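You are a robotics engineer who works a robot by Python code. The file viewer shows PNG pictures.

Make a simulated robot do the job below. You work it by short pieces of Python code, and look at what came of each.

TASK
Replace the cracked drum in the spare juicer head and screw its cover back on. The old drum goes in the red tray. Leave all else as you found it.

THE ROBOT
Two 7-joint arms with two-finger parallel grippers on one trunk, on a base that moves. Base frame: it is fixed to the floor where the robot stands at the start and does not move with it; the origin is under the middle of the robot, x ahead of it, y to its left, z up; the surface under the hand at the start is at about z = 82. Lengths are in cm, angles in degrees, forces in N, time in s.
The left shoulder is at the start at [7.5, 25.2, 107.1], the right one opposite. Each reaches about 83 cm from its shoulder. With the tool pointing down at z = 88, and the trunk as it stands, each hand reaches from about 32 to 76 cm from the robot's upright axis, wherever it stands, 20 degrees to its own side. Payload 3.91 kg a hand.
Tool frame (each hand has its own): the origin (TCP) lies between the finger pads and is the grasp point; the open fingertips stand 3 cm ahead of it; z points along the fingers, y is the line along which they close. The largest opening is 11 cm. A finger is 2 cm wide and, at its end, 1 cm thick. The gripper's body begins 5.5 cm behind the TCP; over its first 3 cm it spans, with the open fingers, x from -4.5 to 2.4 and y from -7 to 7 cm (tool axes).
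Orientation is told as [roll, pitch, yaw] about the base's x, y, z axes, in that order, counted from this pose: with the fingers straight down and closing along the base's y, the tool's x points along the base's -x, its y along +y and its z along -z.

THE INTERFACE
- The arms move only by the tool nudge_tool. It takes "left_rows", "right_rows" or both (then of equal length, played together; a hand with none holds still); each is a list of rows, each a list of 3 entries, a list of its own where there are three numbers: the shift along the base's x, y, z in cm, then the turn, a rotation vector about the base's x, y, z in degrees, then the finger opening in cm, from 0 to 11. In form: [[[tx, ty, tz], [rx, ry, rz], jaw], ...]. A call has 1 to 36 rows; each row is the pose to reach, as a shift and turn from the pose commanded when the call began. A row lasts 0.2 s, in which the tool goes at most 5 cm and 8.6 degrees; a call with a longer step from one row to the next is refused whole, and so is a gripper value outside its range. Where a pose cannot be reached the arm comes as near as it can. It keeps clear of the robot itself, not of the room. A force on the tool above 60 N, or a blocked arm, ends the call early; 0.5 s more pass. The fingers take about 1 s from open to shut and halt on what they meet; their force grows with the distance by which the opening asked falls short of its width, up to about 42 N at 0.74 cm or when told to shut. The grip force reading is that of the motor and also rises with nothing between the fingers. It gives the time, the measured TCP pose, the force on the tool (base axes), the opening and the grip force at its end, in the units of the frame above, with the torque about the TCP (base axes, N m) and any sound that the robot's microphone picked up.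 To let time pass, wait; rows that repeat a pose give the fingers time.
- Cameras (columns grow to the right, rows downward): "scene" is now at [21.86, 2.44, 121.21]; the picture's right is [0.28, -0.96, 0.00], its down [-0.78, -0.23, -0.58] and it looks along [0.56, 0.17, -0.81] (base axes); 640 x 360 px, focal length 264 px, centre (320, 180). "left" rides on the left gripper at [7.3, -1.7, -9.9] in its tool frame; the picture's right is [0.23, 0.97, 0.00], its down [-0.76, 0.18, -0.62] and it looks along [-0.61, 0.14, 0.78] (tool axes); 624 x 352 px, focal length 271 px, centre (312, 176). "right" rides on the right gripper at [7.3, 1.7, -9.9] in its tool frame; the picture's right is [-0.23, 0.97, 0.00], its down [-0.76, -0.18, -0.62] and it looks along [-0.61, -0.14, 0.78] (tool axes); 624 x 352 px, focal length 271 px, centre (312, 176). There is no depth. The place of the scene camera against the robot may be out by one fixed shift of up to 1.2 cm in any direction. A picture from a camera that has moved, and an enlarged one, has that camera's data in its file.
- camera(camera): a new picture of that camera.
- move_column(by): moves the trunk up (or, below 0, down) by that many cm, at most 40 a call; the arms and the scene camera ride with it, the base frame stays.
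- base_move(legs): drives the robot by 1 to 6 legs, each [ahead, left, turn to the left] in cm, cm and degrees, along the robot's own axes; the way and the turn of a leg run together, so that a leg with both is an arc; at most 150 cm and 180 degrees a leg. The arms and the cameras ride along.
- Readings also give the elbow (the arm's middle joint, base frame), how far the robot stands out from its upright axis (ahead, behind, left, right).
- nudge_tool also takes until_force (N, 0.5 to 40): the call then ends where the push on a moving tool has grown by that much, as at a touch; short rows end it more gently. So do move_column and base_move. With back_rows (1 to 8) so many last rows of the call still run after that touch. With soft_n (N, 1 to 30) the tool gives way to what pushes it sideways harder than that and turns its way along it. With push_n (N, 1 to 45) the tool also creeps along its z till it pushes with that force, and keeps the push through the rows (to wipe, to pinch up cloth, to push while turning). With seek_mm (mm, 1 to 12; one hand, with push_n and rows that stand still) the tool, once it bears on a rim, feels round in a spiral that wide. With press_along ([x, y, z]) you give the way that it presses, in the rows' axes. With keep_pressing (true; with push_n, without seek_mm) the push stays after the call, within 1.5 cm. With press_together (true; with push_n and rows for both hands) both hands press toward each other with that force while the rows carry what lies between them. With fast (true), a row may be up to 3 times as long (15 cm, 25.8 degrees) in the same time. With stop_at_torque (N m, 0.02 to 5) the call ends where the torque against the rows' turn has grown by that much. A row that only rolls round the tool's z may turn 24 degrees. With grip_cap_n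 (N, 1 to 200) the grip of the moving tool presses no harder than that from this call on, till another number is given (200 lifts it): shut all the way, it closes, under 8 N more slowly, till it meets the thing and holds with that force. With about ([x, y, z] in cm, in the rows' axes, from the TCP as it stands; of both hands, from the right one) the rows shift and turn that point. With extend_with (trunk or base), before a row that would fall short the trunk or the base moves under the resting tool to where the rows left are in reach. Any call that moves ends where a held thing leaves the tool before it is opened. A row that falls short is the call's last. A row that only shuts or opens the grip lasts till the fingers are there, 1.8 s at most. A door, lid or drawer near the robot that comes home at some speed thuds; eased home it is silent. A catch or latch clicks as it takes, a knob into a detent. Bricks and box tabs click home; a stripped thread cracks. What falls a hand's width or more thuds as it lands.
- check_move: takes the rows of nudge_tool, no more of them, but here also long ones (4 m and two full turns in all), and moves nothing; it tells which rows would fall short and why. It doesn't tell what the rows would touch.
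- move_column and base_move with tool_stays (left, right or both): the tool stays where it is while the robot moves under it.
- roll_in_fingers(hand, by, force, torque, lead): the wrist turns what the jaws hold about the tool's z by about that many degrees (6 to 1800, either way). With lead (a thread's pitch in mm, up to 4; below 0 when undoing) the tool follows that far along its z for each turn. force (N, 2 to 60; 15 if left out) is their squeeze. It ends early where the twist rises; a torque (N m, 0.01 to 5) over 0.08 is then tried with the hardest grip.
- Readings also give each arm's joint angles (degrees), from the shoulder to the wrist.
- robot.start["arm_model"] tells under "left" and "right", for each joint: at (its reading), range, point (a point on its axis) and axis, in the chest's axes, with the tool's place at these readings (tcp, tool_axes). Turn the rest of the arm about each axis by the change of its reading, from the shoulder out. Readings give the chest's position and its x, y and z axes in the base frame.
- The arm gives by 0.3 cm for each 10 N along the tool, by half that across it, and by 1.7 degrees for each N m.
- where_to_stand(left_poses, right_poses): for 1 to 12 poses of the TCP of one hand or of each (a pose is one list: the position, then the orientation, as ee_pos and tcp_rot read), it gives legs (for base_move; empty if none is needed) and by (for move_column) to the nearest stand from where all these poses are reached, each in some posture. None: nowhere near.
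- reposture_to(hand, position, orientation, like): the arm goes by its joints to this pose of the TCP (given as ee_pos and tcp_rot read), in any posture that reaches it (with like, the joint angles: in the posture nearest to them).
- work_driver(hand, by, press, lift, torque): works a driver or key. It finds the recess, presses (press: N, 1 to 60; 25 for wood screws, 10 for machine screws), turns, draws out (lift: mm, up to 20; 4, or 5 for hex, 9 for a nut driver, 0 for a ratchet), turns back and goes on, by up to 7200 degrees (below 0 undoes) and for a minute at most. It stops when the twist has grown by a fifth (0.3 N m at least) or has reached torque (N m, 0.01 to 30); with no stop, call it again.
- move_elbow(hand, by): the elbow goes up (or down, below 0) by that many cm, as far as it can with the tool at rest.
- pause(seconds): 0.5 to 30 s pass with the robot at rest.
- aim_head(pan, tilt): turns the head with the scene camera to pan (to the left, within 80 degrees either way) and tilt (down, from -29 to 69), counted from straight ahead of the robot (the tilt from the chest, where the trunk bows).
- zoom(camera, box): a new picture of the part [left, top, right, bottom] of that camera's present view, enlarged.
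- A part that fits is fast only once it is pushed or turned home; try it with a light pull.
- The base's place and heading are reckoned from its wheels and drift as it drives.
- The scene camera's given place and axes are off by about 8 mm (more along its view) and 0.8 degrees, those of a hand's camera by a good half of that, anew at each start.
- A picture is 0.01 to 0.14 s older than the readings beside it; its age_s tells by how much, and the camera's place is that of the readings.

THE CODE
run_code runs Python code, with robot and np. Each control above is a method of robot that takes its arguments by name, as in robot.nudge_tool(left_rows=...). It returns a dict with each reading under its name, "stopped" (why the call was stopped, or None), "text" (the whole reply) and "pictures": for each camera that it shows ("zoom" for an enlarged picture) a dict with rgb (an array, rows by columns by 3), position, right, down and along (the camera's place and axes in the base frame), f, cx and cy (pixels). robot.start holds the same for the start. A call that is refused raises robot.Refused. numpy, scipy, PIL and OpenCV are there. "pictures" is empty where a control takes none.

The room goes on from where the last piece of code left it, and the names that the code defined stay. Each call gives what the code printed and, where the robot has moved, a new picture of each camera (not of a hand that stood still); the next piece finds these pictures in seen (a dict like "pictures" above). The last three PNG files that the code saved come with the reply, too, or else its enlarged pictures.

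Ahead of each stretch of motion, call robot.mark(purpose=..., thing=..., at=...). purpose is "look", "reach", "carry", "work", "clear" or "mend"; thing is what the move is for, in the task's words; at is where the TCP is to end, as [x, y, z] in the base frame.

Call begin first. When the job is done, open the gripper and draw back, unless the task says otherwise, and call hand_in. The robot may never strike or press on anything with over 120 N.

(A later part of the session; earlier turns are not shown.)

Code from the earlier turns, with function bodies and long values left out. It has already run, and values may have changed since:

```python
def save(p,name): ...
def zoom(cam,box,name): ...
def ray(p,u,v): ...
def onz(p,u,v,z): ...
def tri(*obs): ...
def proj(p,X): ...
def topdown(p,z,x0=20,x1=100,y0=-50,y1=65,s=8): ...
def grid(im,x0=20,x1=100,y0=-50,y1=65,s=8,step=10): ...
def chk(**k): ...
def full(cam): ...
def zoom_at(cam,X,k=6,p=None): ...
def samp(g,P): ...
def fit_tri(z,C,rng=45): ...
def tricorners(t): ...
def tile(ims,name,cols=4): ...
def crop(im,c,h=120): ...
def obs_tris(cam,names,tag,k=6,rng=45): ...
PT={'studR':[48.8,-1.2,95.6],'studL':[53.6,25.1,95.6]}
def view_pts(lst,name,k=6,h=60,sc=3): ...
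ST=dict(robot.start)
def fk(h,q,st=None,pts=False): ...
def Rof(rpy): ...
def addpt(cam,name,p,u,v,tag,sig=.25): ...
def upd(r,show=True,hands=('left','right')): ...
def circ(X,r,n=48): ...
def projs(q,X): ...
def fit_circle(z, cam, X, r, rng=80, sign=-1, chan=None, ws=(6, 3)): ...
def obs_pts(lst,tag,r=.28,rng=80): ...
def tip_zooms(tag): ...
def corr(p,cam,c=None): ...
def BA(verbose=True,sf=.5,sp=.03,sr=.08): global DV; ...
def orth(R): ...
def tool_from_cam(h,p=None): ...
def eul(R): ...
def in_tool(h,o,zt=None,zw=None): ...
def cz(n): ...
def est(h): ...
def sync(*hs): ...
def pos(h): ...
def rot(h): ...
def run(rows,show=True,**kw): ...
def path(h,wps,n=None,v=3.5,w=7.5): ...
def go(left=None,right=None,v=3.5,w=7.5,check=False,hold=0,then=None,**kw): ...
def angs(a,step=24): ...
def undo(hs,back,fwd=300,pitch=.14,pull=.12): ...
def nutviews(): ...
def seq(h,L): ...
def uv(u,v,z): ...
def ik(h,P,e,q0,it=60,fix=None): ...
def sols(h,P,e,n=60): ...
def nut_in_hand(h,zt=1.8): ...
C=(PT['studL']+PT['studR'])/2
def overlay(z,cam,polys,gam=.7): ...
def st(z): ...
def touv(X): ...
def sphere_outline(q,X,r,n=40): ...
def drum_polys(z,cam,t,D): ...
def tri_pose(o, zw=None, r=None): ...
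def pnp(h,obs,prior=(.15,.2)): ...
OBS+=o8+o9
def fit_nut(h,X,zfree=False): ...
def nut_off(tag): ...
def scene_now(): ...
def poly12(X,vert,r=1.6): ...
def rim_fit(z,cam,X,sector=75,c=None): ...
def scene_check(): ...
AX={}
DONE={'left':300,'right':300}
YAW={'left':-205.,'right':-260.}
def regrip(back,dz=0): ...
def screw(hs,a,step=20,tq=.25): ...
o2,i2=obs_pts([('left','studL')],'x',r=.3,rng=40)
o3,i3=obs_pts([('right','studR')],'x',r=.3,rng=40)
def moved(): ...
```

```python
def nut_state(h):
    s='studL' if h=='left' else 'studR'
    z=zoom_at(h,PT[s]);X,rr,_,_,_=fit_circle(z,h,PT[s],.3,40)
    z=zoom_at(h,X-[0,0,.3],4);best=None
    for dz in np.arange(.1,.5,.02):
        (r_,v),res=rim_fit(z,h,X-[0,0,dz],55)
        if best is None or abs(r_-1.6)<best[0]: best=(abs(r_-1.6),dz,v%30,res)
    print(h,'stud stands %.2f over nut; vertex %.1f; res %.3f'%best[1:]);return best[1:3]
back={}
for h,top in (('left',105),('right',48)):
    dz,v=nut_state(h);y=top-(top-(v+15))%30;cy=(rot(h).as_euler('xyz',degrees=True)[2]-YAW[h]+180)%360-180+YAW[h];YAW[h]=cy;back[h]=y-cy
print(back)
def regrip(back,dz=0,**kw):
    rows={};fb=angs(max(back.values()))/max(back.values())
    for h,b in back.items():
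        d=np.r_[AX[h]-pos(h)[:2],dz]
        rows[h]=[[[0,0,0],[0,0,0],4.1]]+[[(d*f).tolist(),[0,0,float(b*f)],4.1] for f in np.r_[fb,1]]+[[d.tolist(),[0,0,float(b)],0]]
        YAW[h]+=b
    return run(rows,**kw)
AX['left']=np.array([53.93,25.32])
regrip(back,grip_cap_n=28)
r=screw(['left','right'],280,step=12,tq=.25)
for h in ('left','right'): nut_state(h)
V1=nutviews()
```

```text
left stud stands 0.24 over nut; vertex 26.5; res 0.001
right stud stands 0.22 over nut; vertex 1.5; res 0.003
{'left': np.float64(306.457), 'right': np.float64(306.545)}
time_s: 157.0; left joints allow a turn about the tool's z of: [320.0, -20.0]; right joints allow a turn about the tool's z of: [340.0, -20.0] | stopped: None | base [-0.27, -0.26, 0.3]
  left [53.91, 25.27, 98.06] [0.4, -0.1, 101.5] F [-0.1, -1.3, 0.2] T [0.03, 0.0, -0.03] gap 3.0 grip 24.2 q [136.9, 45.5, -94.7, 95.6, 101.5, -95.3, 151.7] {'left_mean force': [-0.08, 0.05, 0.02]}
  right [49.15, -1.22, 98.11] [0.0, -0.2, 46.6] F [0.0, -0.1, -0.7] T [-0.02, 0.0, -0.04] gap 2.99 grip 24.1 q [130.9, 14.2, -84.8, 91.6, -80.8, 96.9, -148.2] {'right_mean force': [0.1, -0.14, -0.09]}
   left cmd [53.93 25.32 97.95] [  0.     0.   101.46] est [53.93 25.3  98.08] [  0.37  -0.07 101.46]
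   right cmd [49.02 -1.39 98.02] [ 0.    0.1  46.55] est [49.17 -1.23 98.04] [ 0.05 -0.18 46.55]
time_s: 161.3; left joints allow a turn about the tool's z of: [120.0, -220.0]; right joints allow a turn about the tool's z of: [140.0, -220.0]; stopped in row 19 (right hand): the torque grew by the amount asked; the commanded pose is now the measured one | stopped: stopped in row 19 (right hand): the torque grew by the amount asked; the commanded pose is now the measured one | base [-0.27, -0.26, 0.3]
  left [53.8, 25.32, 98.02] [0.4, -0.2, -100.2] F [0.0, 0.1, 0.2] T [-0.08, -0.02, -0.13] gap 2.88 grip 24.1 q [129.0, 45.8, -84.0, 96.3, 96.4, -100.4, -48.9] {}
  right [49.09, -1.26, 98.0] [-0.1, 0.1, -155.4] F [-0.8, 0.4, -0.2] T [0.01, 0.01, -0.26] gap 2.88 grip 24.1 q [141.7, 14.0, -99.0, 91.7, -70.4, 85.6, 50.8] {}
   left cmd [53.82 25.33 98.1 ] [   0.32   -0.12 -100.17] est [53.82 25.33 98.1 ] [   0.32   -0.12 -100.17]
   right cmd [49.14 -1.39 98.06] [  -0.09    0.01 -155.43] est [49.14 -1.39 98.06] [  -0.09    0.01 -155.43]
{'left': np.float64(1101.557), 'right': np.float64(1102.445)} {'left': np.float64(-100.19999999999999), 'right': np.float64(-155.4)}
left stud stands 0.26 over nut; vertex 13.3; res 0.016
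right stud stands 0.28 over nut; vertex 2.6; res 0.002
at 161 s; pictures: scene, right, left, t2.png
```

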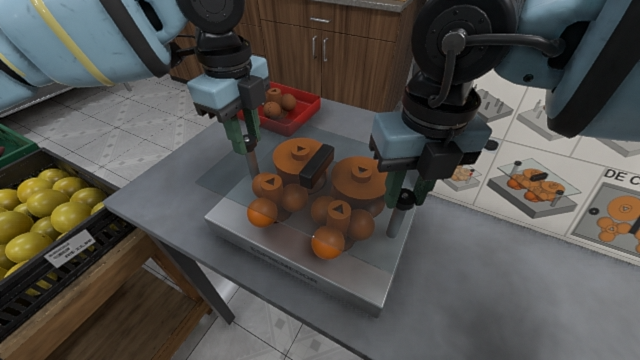

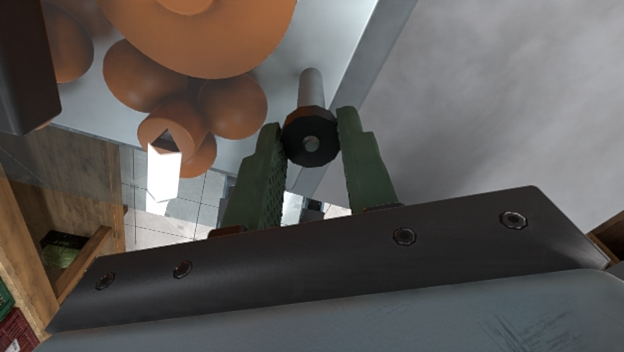

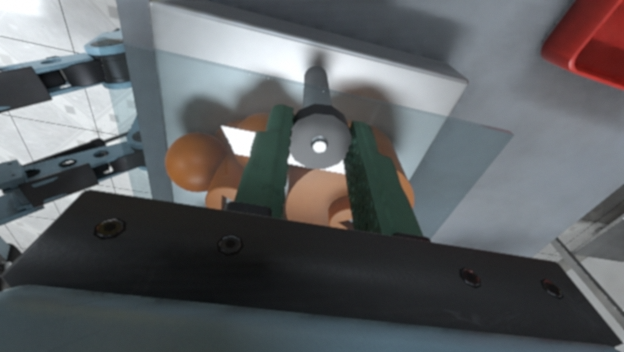

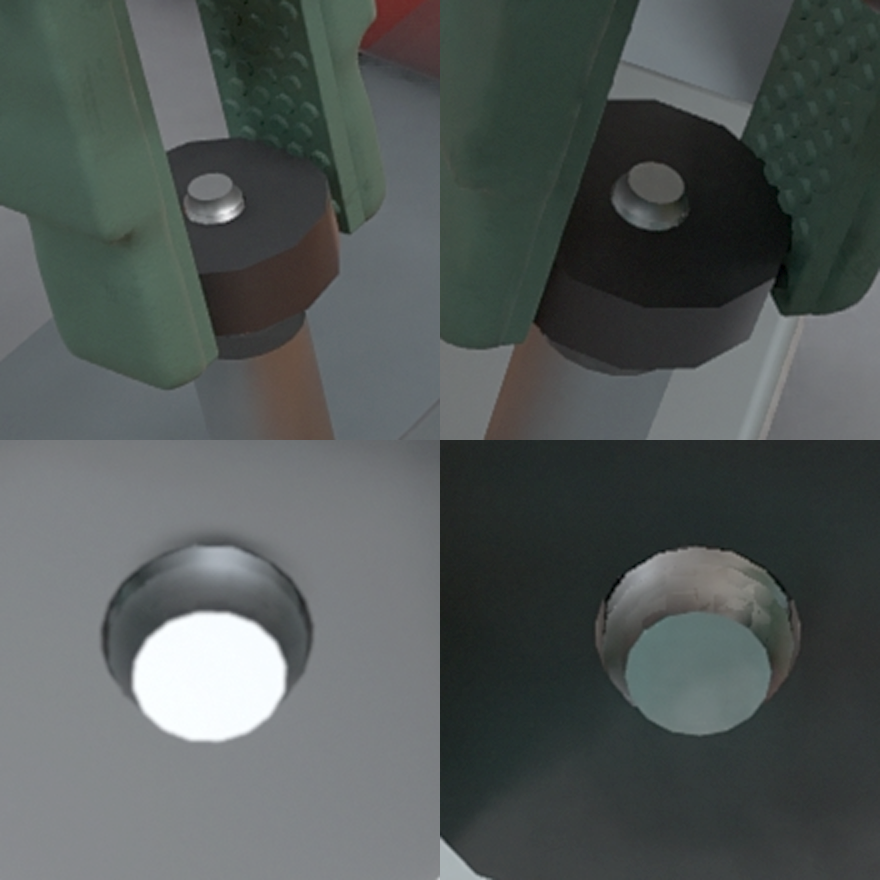

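```python
def snug(hs,a,tq,n=6):
    x=[[[0,0,0],[0,0,float(-a*(i+1)/n)],0] for i in range(n)]
    r=run({h:x+[x[-1]] for h in hs},stop_at_torque=tq)
    for h in hs: nut_state(h)
    return r
r=snug(['left','right'],9,.7)
save(zoom_at('scene',C,3),'t.png')
```

```text
time_s: 164.0; left joints allow a turn about the tool's z of: [110.0, -230.0]; right joints allow a turn about the tool's z of: [130.0, -230.0] | stopped: None | base [-0.27, -0.26, 0.3]
  left [53.81, 25.33, 98.02] [0.2, -0.2, -108.2] F [-1.0, -0.5, -0.4] T [-0.03, 0.0, 0.2] gap 2.87 grip 23.7 q [128.5, 45.7, -83.3, 96.1, 96.2, -100.7, -57.0] {}
  right [49.09, -1.26, 98.0] [0.0, 0.0, -162.8] F [0.6, -0.6, -0.5] T [-0.01, 0.0, 0.49] gap 2.88 grip 23.8 q [142.2, 13.9, -99.6, 91.7, -70.0, 85.2, 58.1] {}
   left cmd [53.82 25.33 98.1 ] [   0.32   -0.12 -109.17] est [53.83 25.32 98.07] [   0.19   -0.19 -108.17]
   right cmd [49.14 -1.39 98.06] [  -0.09    0.01 -164.43] est [49.15 -1.26 98.01] [  -0.05    0.02 -162.82]
left stud stands 0.26 over nut; vertex 2.8; res 0.007
right stud stands 0.30 over nut; vertex 26.0; res 0.001
at 164 s; pictures: scene, right, left, t.png
```

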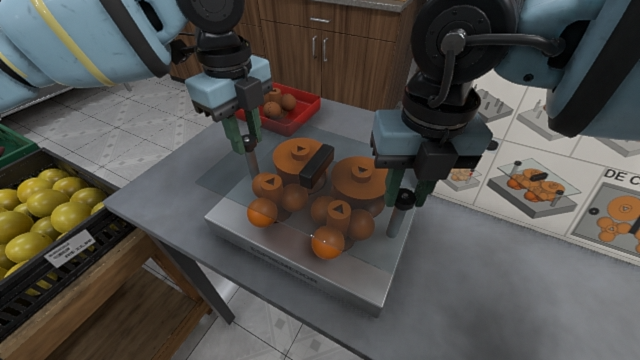

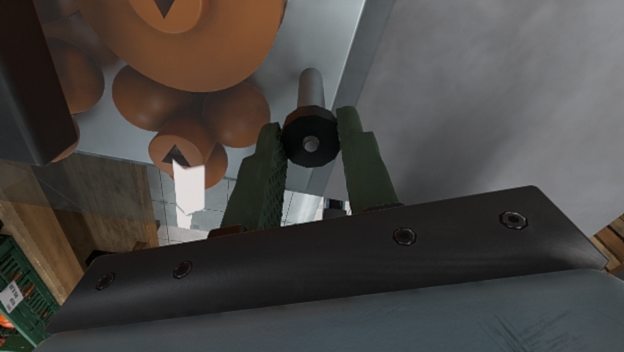

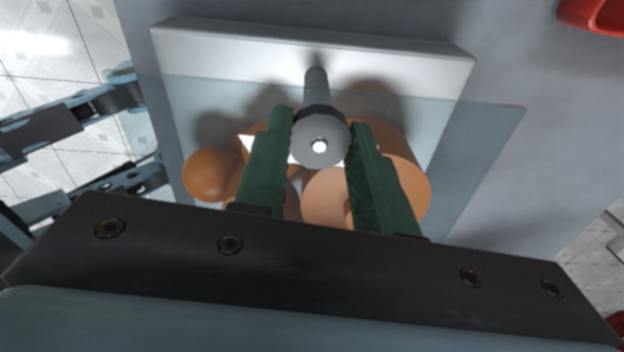

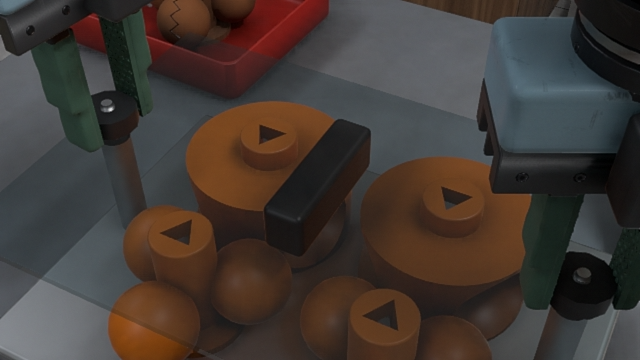

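```python
from scipy.optimize import brentq
def protr(z,h,s,sector=60):
    X,rr,_,_,_=fit_circle(z,h,PT[s],.3,60)
    q=corr(z,h);away=(X-q['position'])*[1,1,0];away/=np.linalg.norm(away);far=proj(q,X-[0,0,.3]+1.75*away)
    rs=[rim_fit(z,h,X-[0,0,dz],sector) for dz in (.25,.3,.35)]
    return round(rr,4),far.round(),rs
for o in OBS:
    if o['tag'] in('l1','l2','r1','r2','l3','r3','l4','r4') and o['name'].startswith('stud'): print(o['tag'],protr(o['p'],o['cam'],o['name']))
ims=[]
for h,s,tg in (('left','studL','l3'),('right','studR','r3')):
    z=zoom_at(h,PT[s]);print('now',h,protr(z,h,s))
    ref=[a for a in OBS if a['tag']==tg and a['name']==s][0]['p'];ims+=[overlay(ref,h,[],.5),overlay(z,h,[],.5)]
tile(ims,'t.png',2)
```

```text
l1 (np.float64(0.3073), array([378., 327.]), [([1.593, -10.125], np.float64(0.0029)), ([1.616, 19.908], np.float64(0.0009)), ([1.638, 19.878], np.float64(0.0029))])
r1 (np.float64(0.3049), array([364., 306.]), [([1.584, -10.22], np.float64(0.002)), ([1.608, -10.266], np.float64(0.0028)), ([1.631, 19.848], np.float64(0.0055))])
l2 (np.float64(0.3073), array([294., 319.]), [([1.584, 19.598], np.float64(0.0063)), ([1.613, 19.835], np.float64(0.0018)), ([1.641, 19.974], np.float64(0.0038))])
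r2 (np.float64(0.3027), array([315., 286.]), [([1.574, 19.77], np.float64(0.0039)), ([1.603, 19.815], np.float64(0.0013)), ([1.63, 19.786], np.float64(0.0021))])
l3 (np.float64(0.3038), array([312., 333.]), [([1.566, 19.901], np.float64(0.0034)), ([1.601, 19.899], np.float64(0.0016)), ([1.635, -10.19], np.float64(0.0049))])
r3 (np.float64(0.2993), array([319., 315.]), [([1.55, -10.126], np.float64(0.0037)), ([1.585, 19.827], np.float64(0.0011)), ([1.619, -10.087], np.float64(0.0031))])
l4 (np.float64(0.3022), array([328., 333.]), [([1.612, 13.079], np.float64(0.0026)), ([1.649, 13.033], np.float64(0.0053)), ([1.686, 12.553], np.float64(0.0085))])
r4 (np.float64(0.3017), array([313., 315.]), [([1.616, 21.089], np.float64(0.0018)), ([1.65, 21.275], np.float64(0.0057)), ([1.685, -8.556], np.float64(0.0098))])
now left (np.float64(0.3093), array([317., 342.]), [([1.592, 3.025], np.float64(0.0057)), ([1.626, 4.039], np.float64(0.0045)), ([1.661, 34.241], np.float64(0.0049))])
now right (np.float64(0.3037), array([301., 324.]), [([1.564, -4.019], np.float64(0.0029)), ([1.599, -3.994], np.float64(0.0011)), ([1.633, 26.02], np.float64(0.0033))])
at 164 s; pictures: t.png
```

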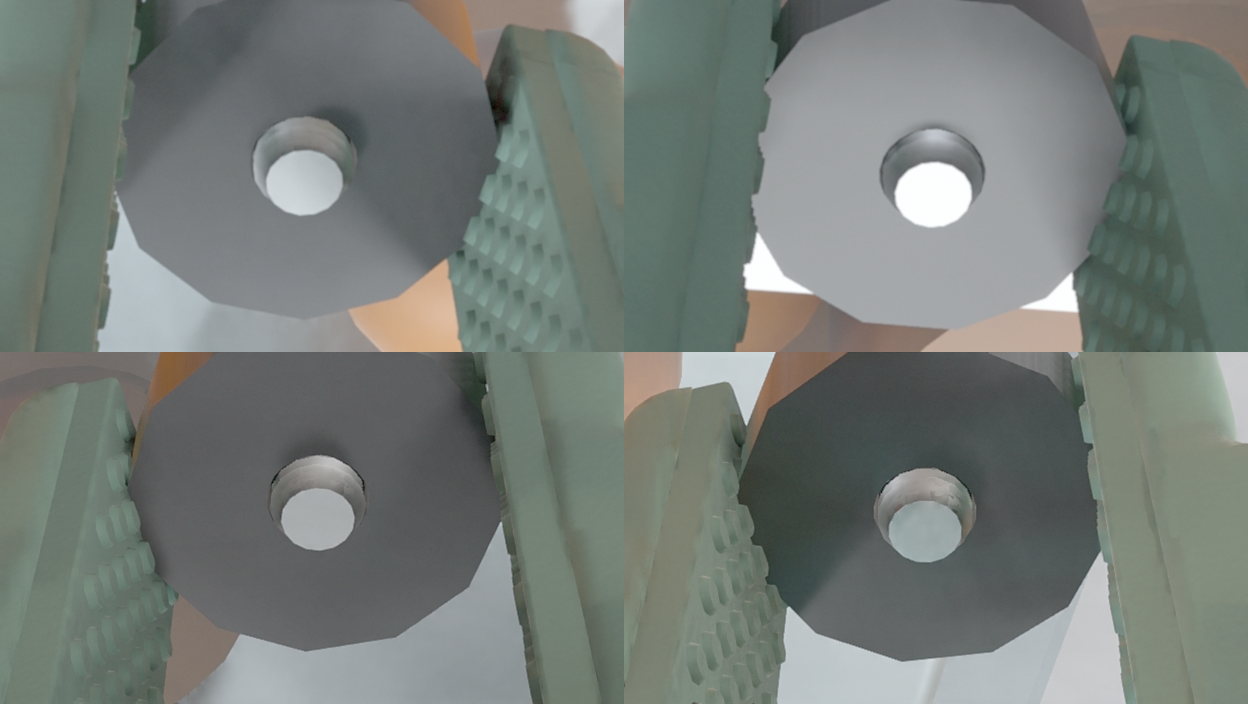

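```python
n=7
rows={h:[[[0,0,0],[0,0,float(-a*min(i+1,n)/n)],0] for i in range(n+2)] for h,a in (('left',12),('right',3))}
r=run(rows,stop_at_torque=.5)
for h in ('left','right'): nut_state(h)
save(zoom_at('scene',C,3),'t.png')
```

```text
time_s: 166.3; left joints allow a turn about the tool's z of: [100.0, -240.0]; right joints allow a turn about the tool's z of: [130.0, -230.0] | stopped: None | base [-0.27, -0.26, 0.3]
  left [53.83, 25.34, 98.02] [0.1, -0.3, -120.2] F [0.5, -0.3, -0.7] T [0.2, 0.22, 0.33] gap 2.88 grip 24.1 q [127.8, 45.6, -82.4, 95.9, 95.9, -101.3, -69.0] {'left_mean force': [-0.53, 0.1, 0.21]}
  right [49.09, -1.26, 98.0] [0.0, -0.1, -166.3] F [0.5, -0.3, 1.0] T [-0.1, -0.02, 0.33] gap 2.89 grip 24.4 q [142.4, 13.8, -99.9, 91.7, -69.8, 85.0, 61.5] {'right_mean force': [0.47, -0.53, -0.28]}
   left cmd [53.82 25.33 98.1 ] [   0.32   -0.12 -121.17] est [53.9  25.36 98.05] [   0.13   -0.31 -120.24]
   right cmd [49.14 -1.39 98.06] [  -0.09    0.01 -167.43] est [49.16 -1.3  98.07] [   0.03   -0.07 -166.31]
left stud stands 0.26 over nut; vertex 23.1; res 0.004
right stud stands 0.28 over nut; vertex 23.1; res 0.002
at 166 s; pictures: scene, right, left, t.png
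```

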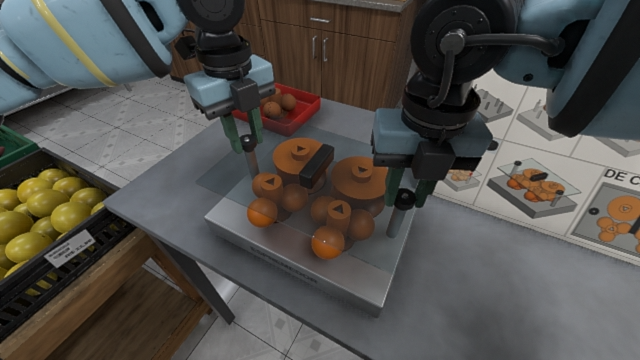

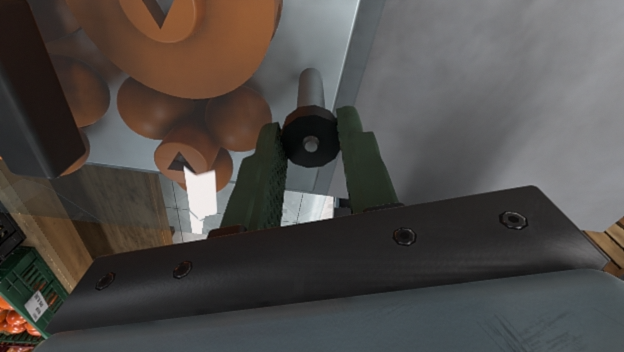

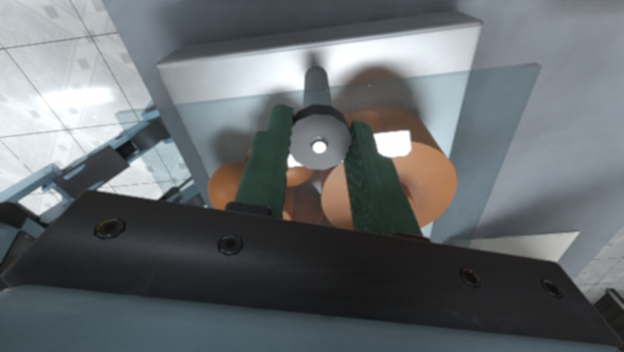

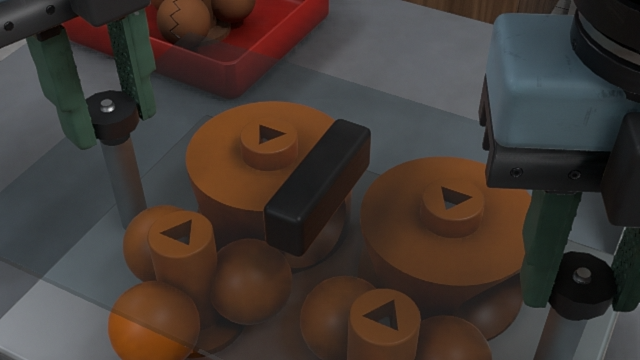

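```python
n=8
rows={h:[[[0,0,0],[0,0,float(-a*min(i+1,n)/n)],0] for i in range(n+2)] for h,a in (('left',12),('right',10))}
r=run(rows,stop_at_torque=.3)
for h in ('left','right'): nut_state(h)
save(zoom_at('scene',C,3),'t.png')
```

```text
time_s: 169.1; left joints allow a turn about the tool's z of: [90.0, -250.0]; right joints allow a turn about the tool's z of: [120.0, -240.0]; stopped in row 6 (left hand): the torque grew by the amount asked; the commanded pose is now the measured one | stopped: stopped in row 6 (left hand): the torque grew by the amount asked; the commanded pose is now the measured one | base [-0.27, -0.26, 0.3]
  left [53.83, 25.34, 98.01] [0.0, -0.2, -127.2] F [0.0, 0.6, 0.5] T [-0.25, -0.14, 0.0] gap 2.89 grip 25.0 q [128.5, 45.6, -83.7, 95.9, 96.4, -100.7, -75.9] {}
  right [49.08, -1.27, 97.99] [0.0, 0.1, -171.8] F [-0.2, 0.5, -0.5] T [0.04, -0.02, 0.06] gap 2.95 grip 26.4 q [142.7, 13.8, -100.4, 91.8, -69.6, 84.6, 66.8] {}
   left cmd [53.87 25.38 98.03] [   0.02   -0.18 -127.14] est [53.87 25.38 98.03] [   0.02   -0.18 -127.14]
   right cmd [49.15 -1.31 98.05] [  -0.02    0.13 -171.74] est [49.15 -1.31 98.05] [  -0.02    0.13 -171.74]
left stud stands 0.28 over nut; vertex 17.6; res 0.004
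right stud stands 0.30 over nut; vertex 20.7; res 0.002
at 169 s; pictures: scene, right, left, t.png
```

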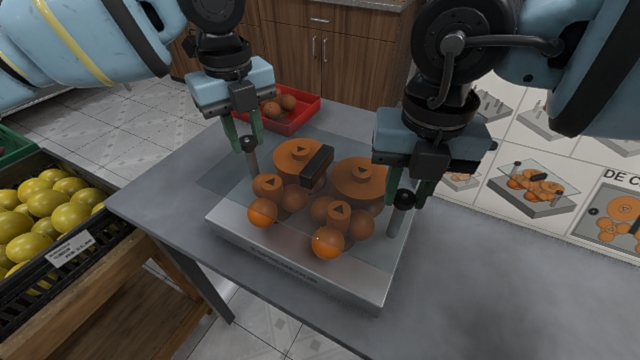

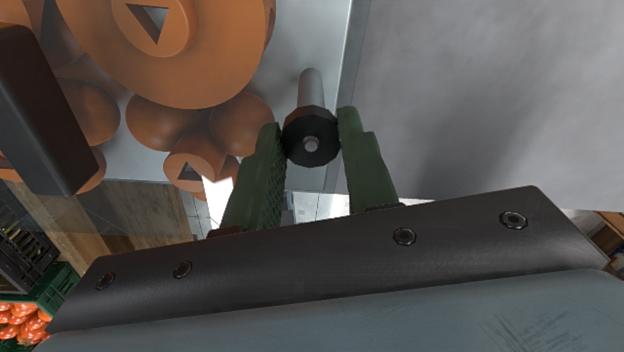

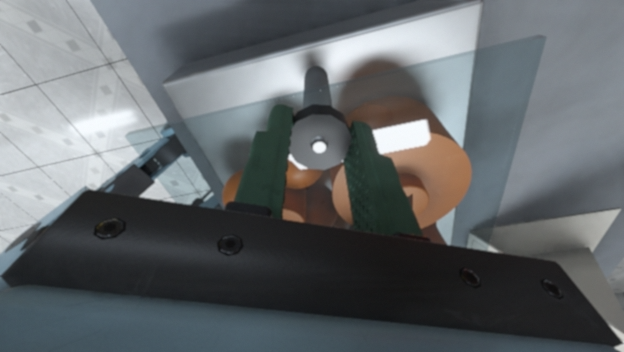

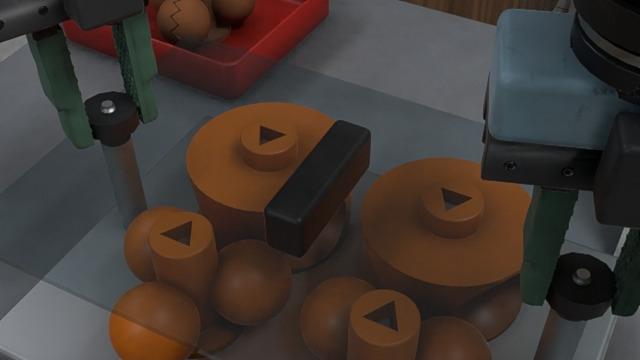

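```python
robot.mark(purpose='clear',thing='cover nuts',at=[46,-13,111])
r=run({h:[[[0,0,0],[0,0,0],4.8]] for h in ('left','right')},show=False)
wl=[(pos('left')+[0,0,4.5],[0,0,-125],6),([49,33,110],[0,0,-100],8)];wr=[(pos('right')+[0,0,4.5],[0,0,-168],6),([45,-13,111],[0,0,-135],8)]
go(left=wl,right=wr,check=True)
r=go(left=wl,right=wr)
moved()
zoom('scene',[185,70,445,300],'f1');zoom('scene',[222,76,328,136],'f2')
V2=view_pts([('scene',PT['studL']-[0,0,.8]),('scene',PT['studR']-[0,0,.8])],'f3.png',h=100,sc=3)
```

```text
8 rows: every row is in reach
time_s: 171.7; left joints allow a turn about the tool's z of: [110.0, -230.0]; right joints allow a turn about the tool's z of: [150.0, -200.0] | stopped: None | base [-0.27, -0.26, 0.3]
  left [48.98, 32.89, 109.9] [0.0, -0.3, -99.8] F [-1.2, -0.1, -0.7] T [-0.02, 0.0, -0.01] gap 8.0 grip 0.0 q [147.6, 55.1, -88.3, 96.0, 108.4, -110.8, -55.3] {}
  right [45.01, -13.02, 110.99] [0.2, 0.1, -135.0] F [0.7, 0.0, 0.2] T [0.03, 0.02, -0.02] gap 7.86 grip 0.0 q [150.1, 32.3, -87.0, 101.0, -62.3, 102.7, 27.4] {}
   left cmd [ 49.  33. 110.] [   0.    0. -100.] est [ 48.98  32.91 109.93] [ -0.    -0.26 -99.79]
   right cmd [ 45. -13. 111.] [   0.    0. -135.] est [ 45.04 -13.03 111.  ] [   0.17    0.07 -134.98]
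s4 scene old score 63.1 res 0.05 shift [-5.66 -4.88]
s4 scene smL score 69.7 res 0.04 shift [-2.92 -3.9 ]
s4 scene bigR score 71.0 res 0.03 shift [-5.59 -3.24]
s4 scene bigL score 78.6 res 0.07 shift [-3.31 -2.53]
old [ 0.02 -0.03  0.   -0.03]
smL [-0.    0.    0.    0.03]
bigR [-0.    0.01  0.    0.09]
bigL [-0.    0.01  0.   -0.14]
at 172 s; pictures: scene, right, left, f1.png, f2.png, f3.png
```

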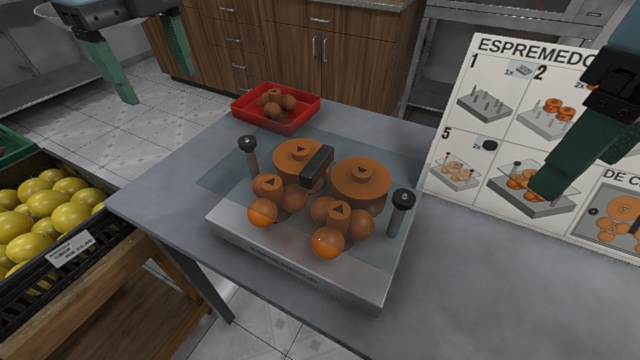

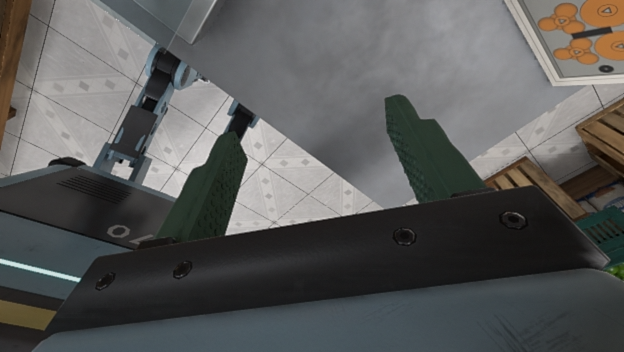

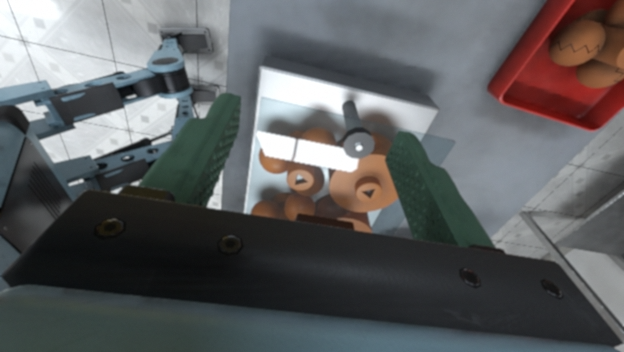

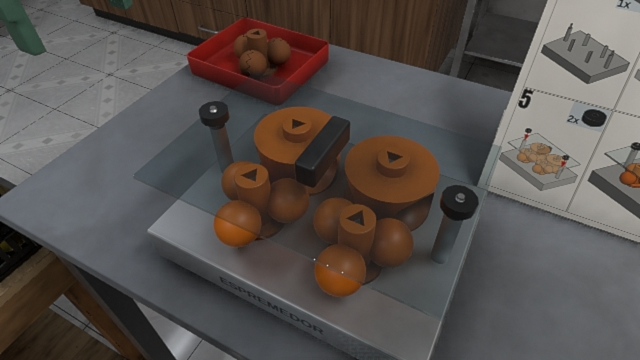

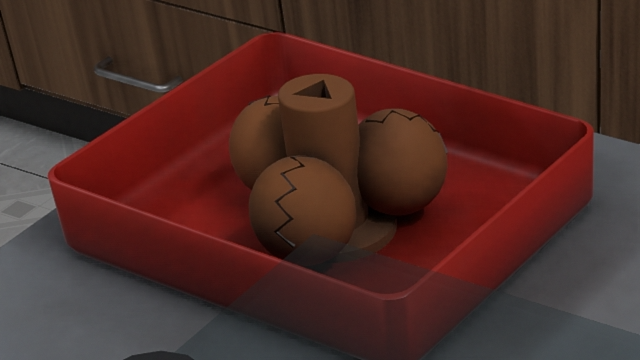

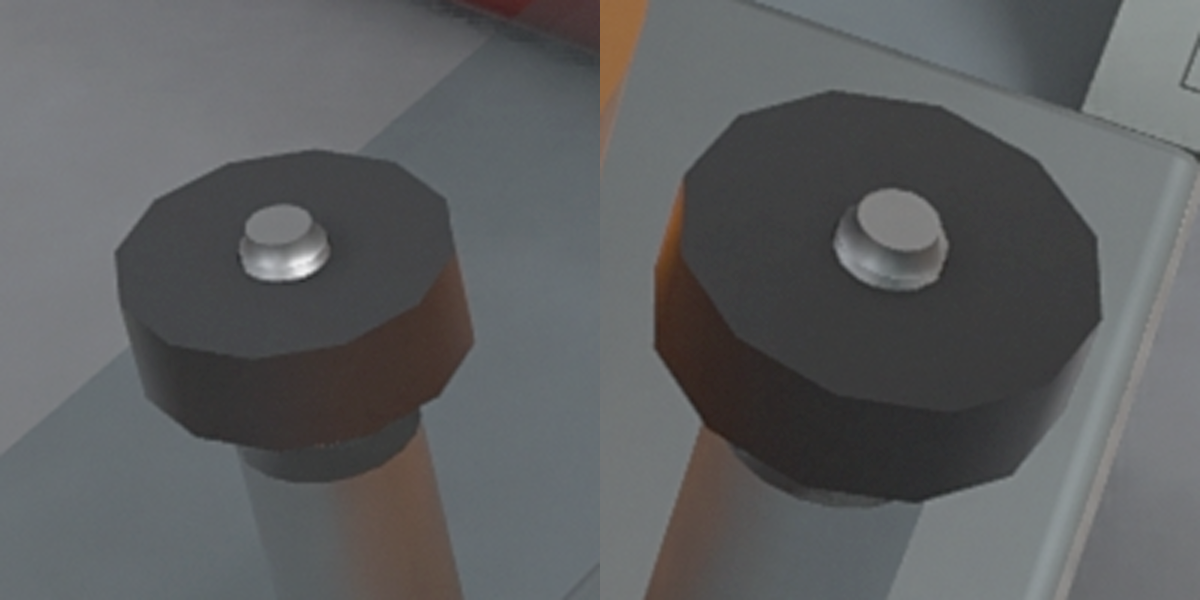

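Request:
hand_in()

```text
Handed in.
```

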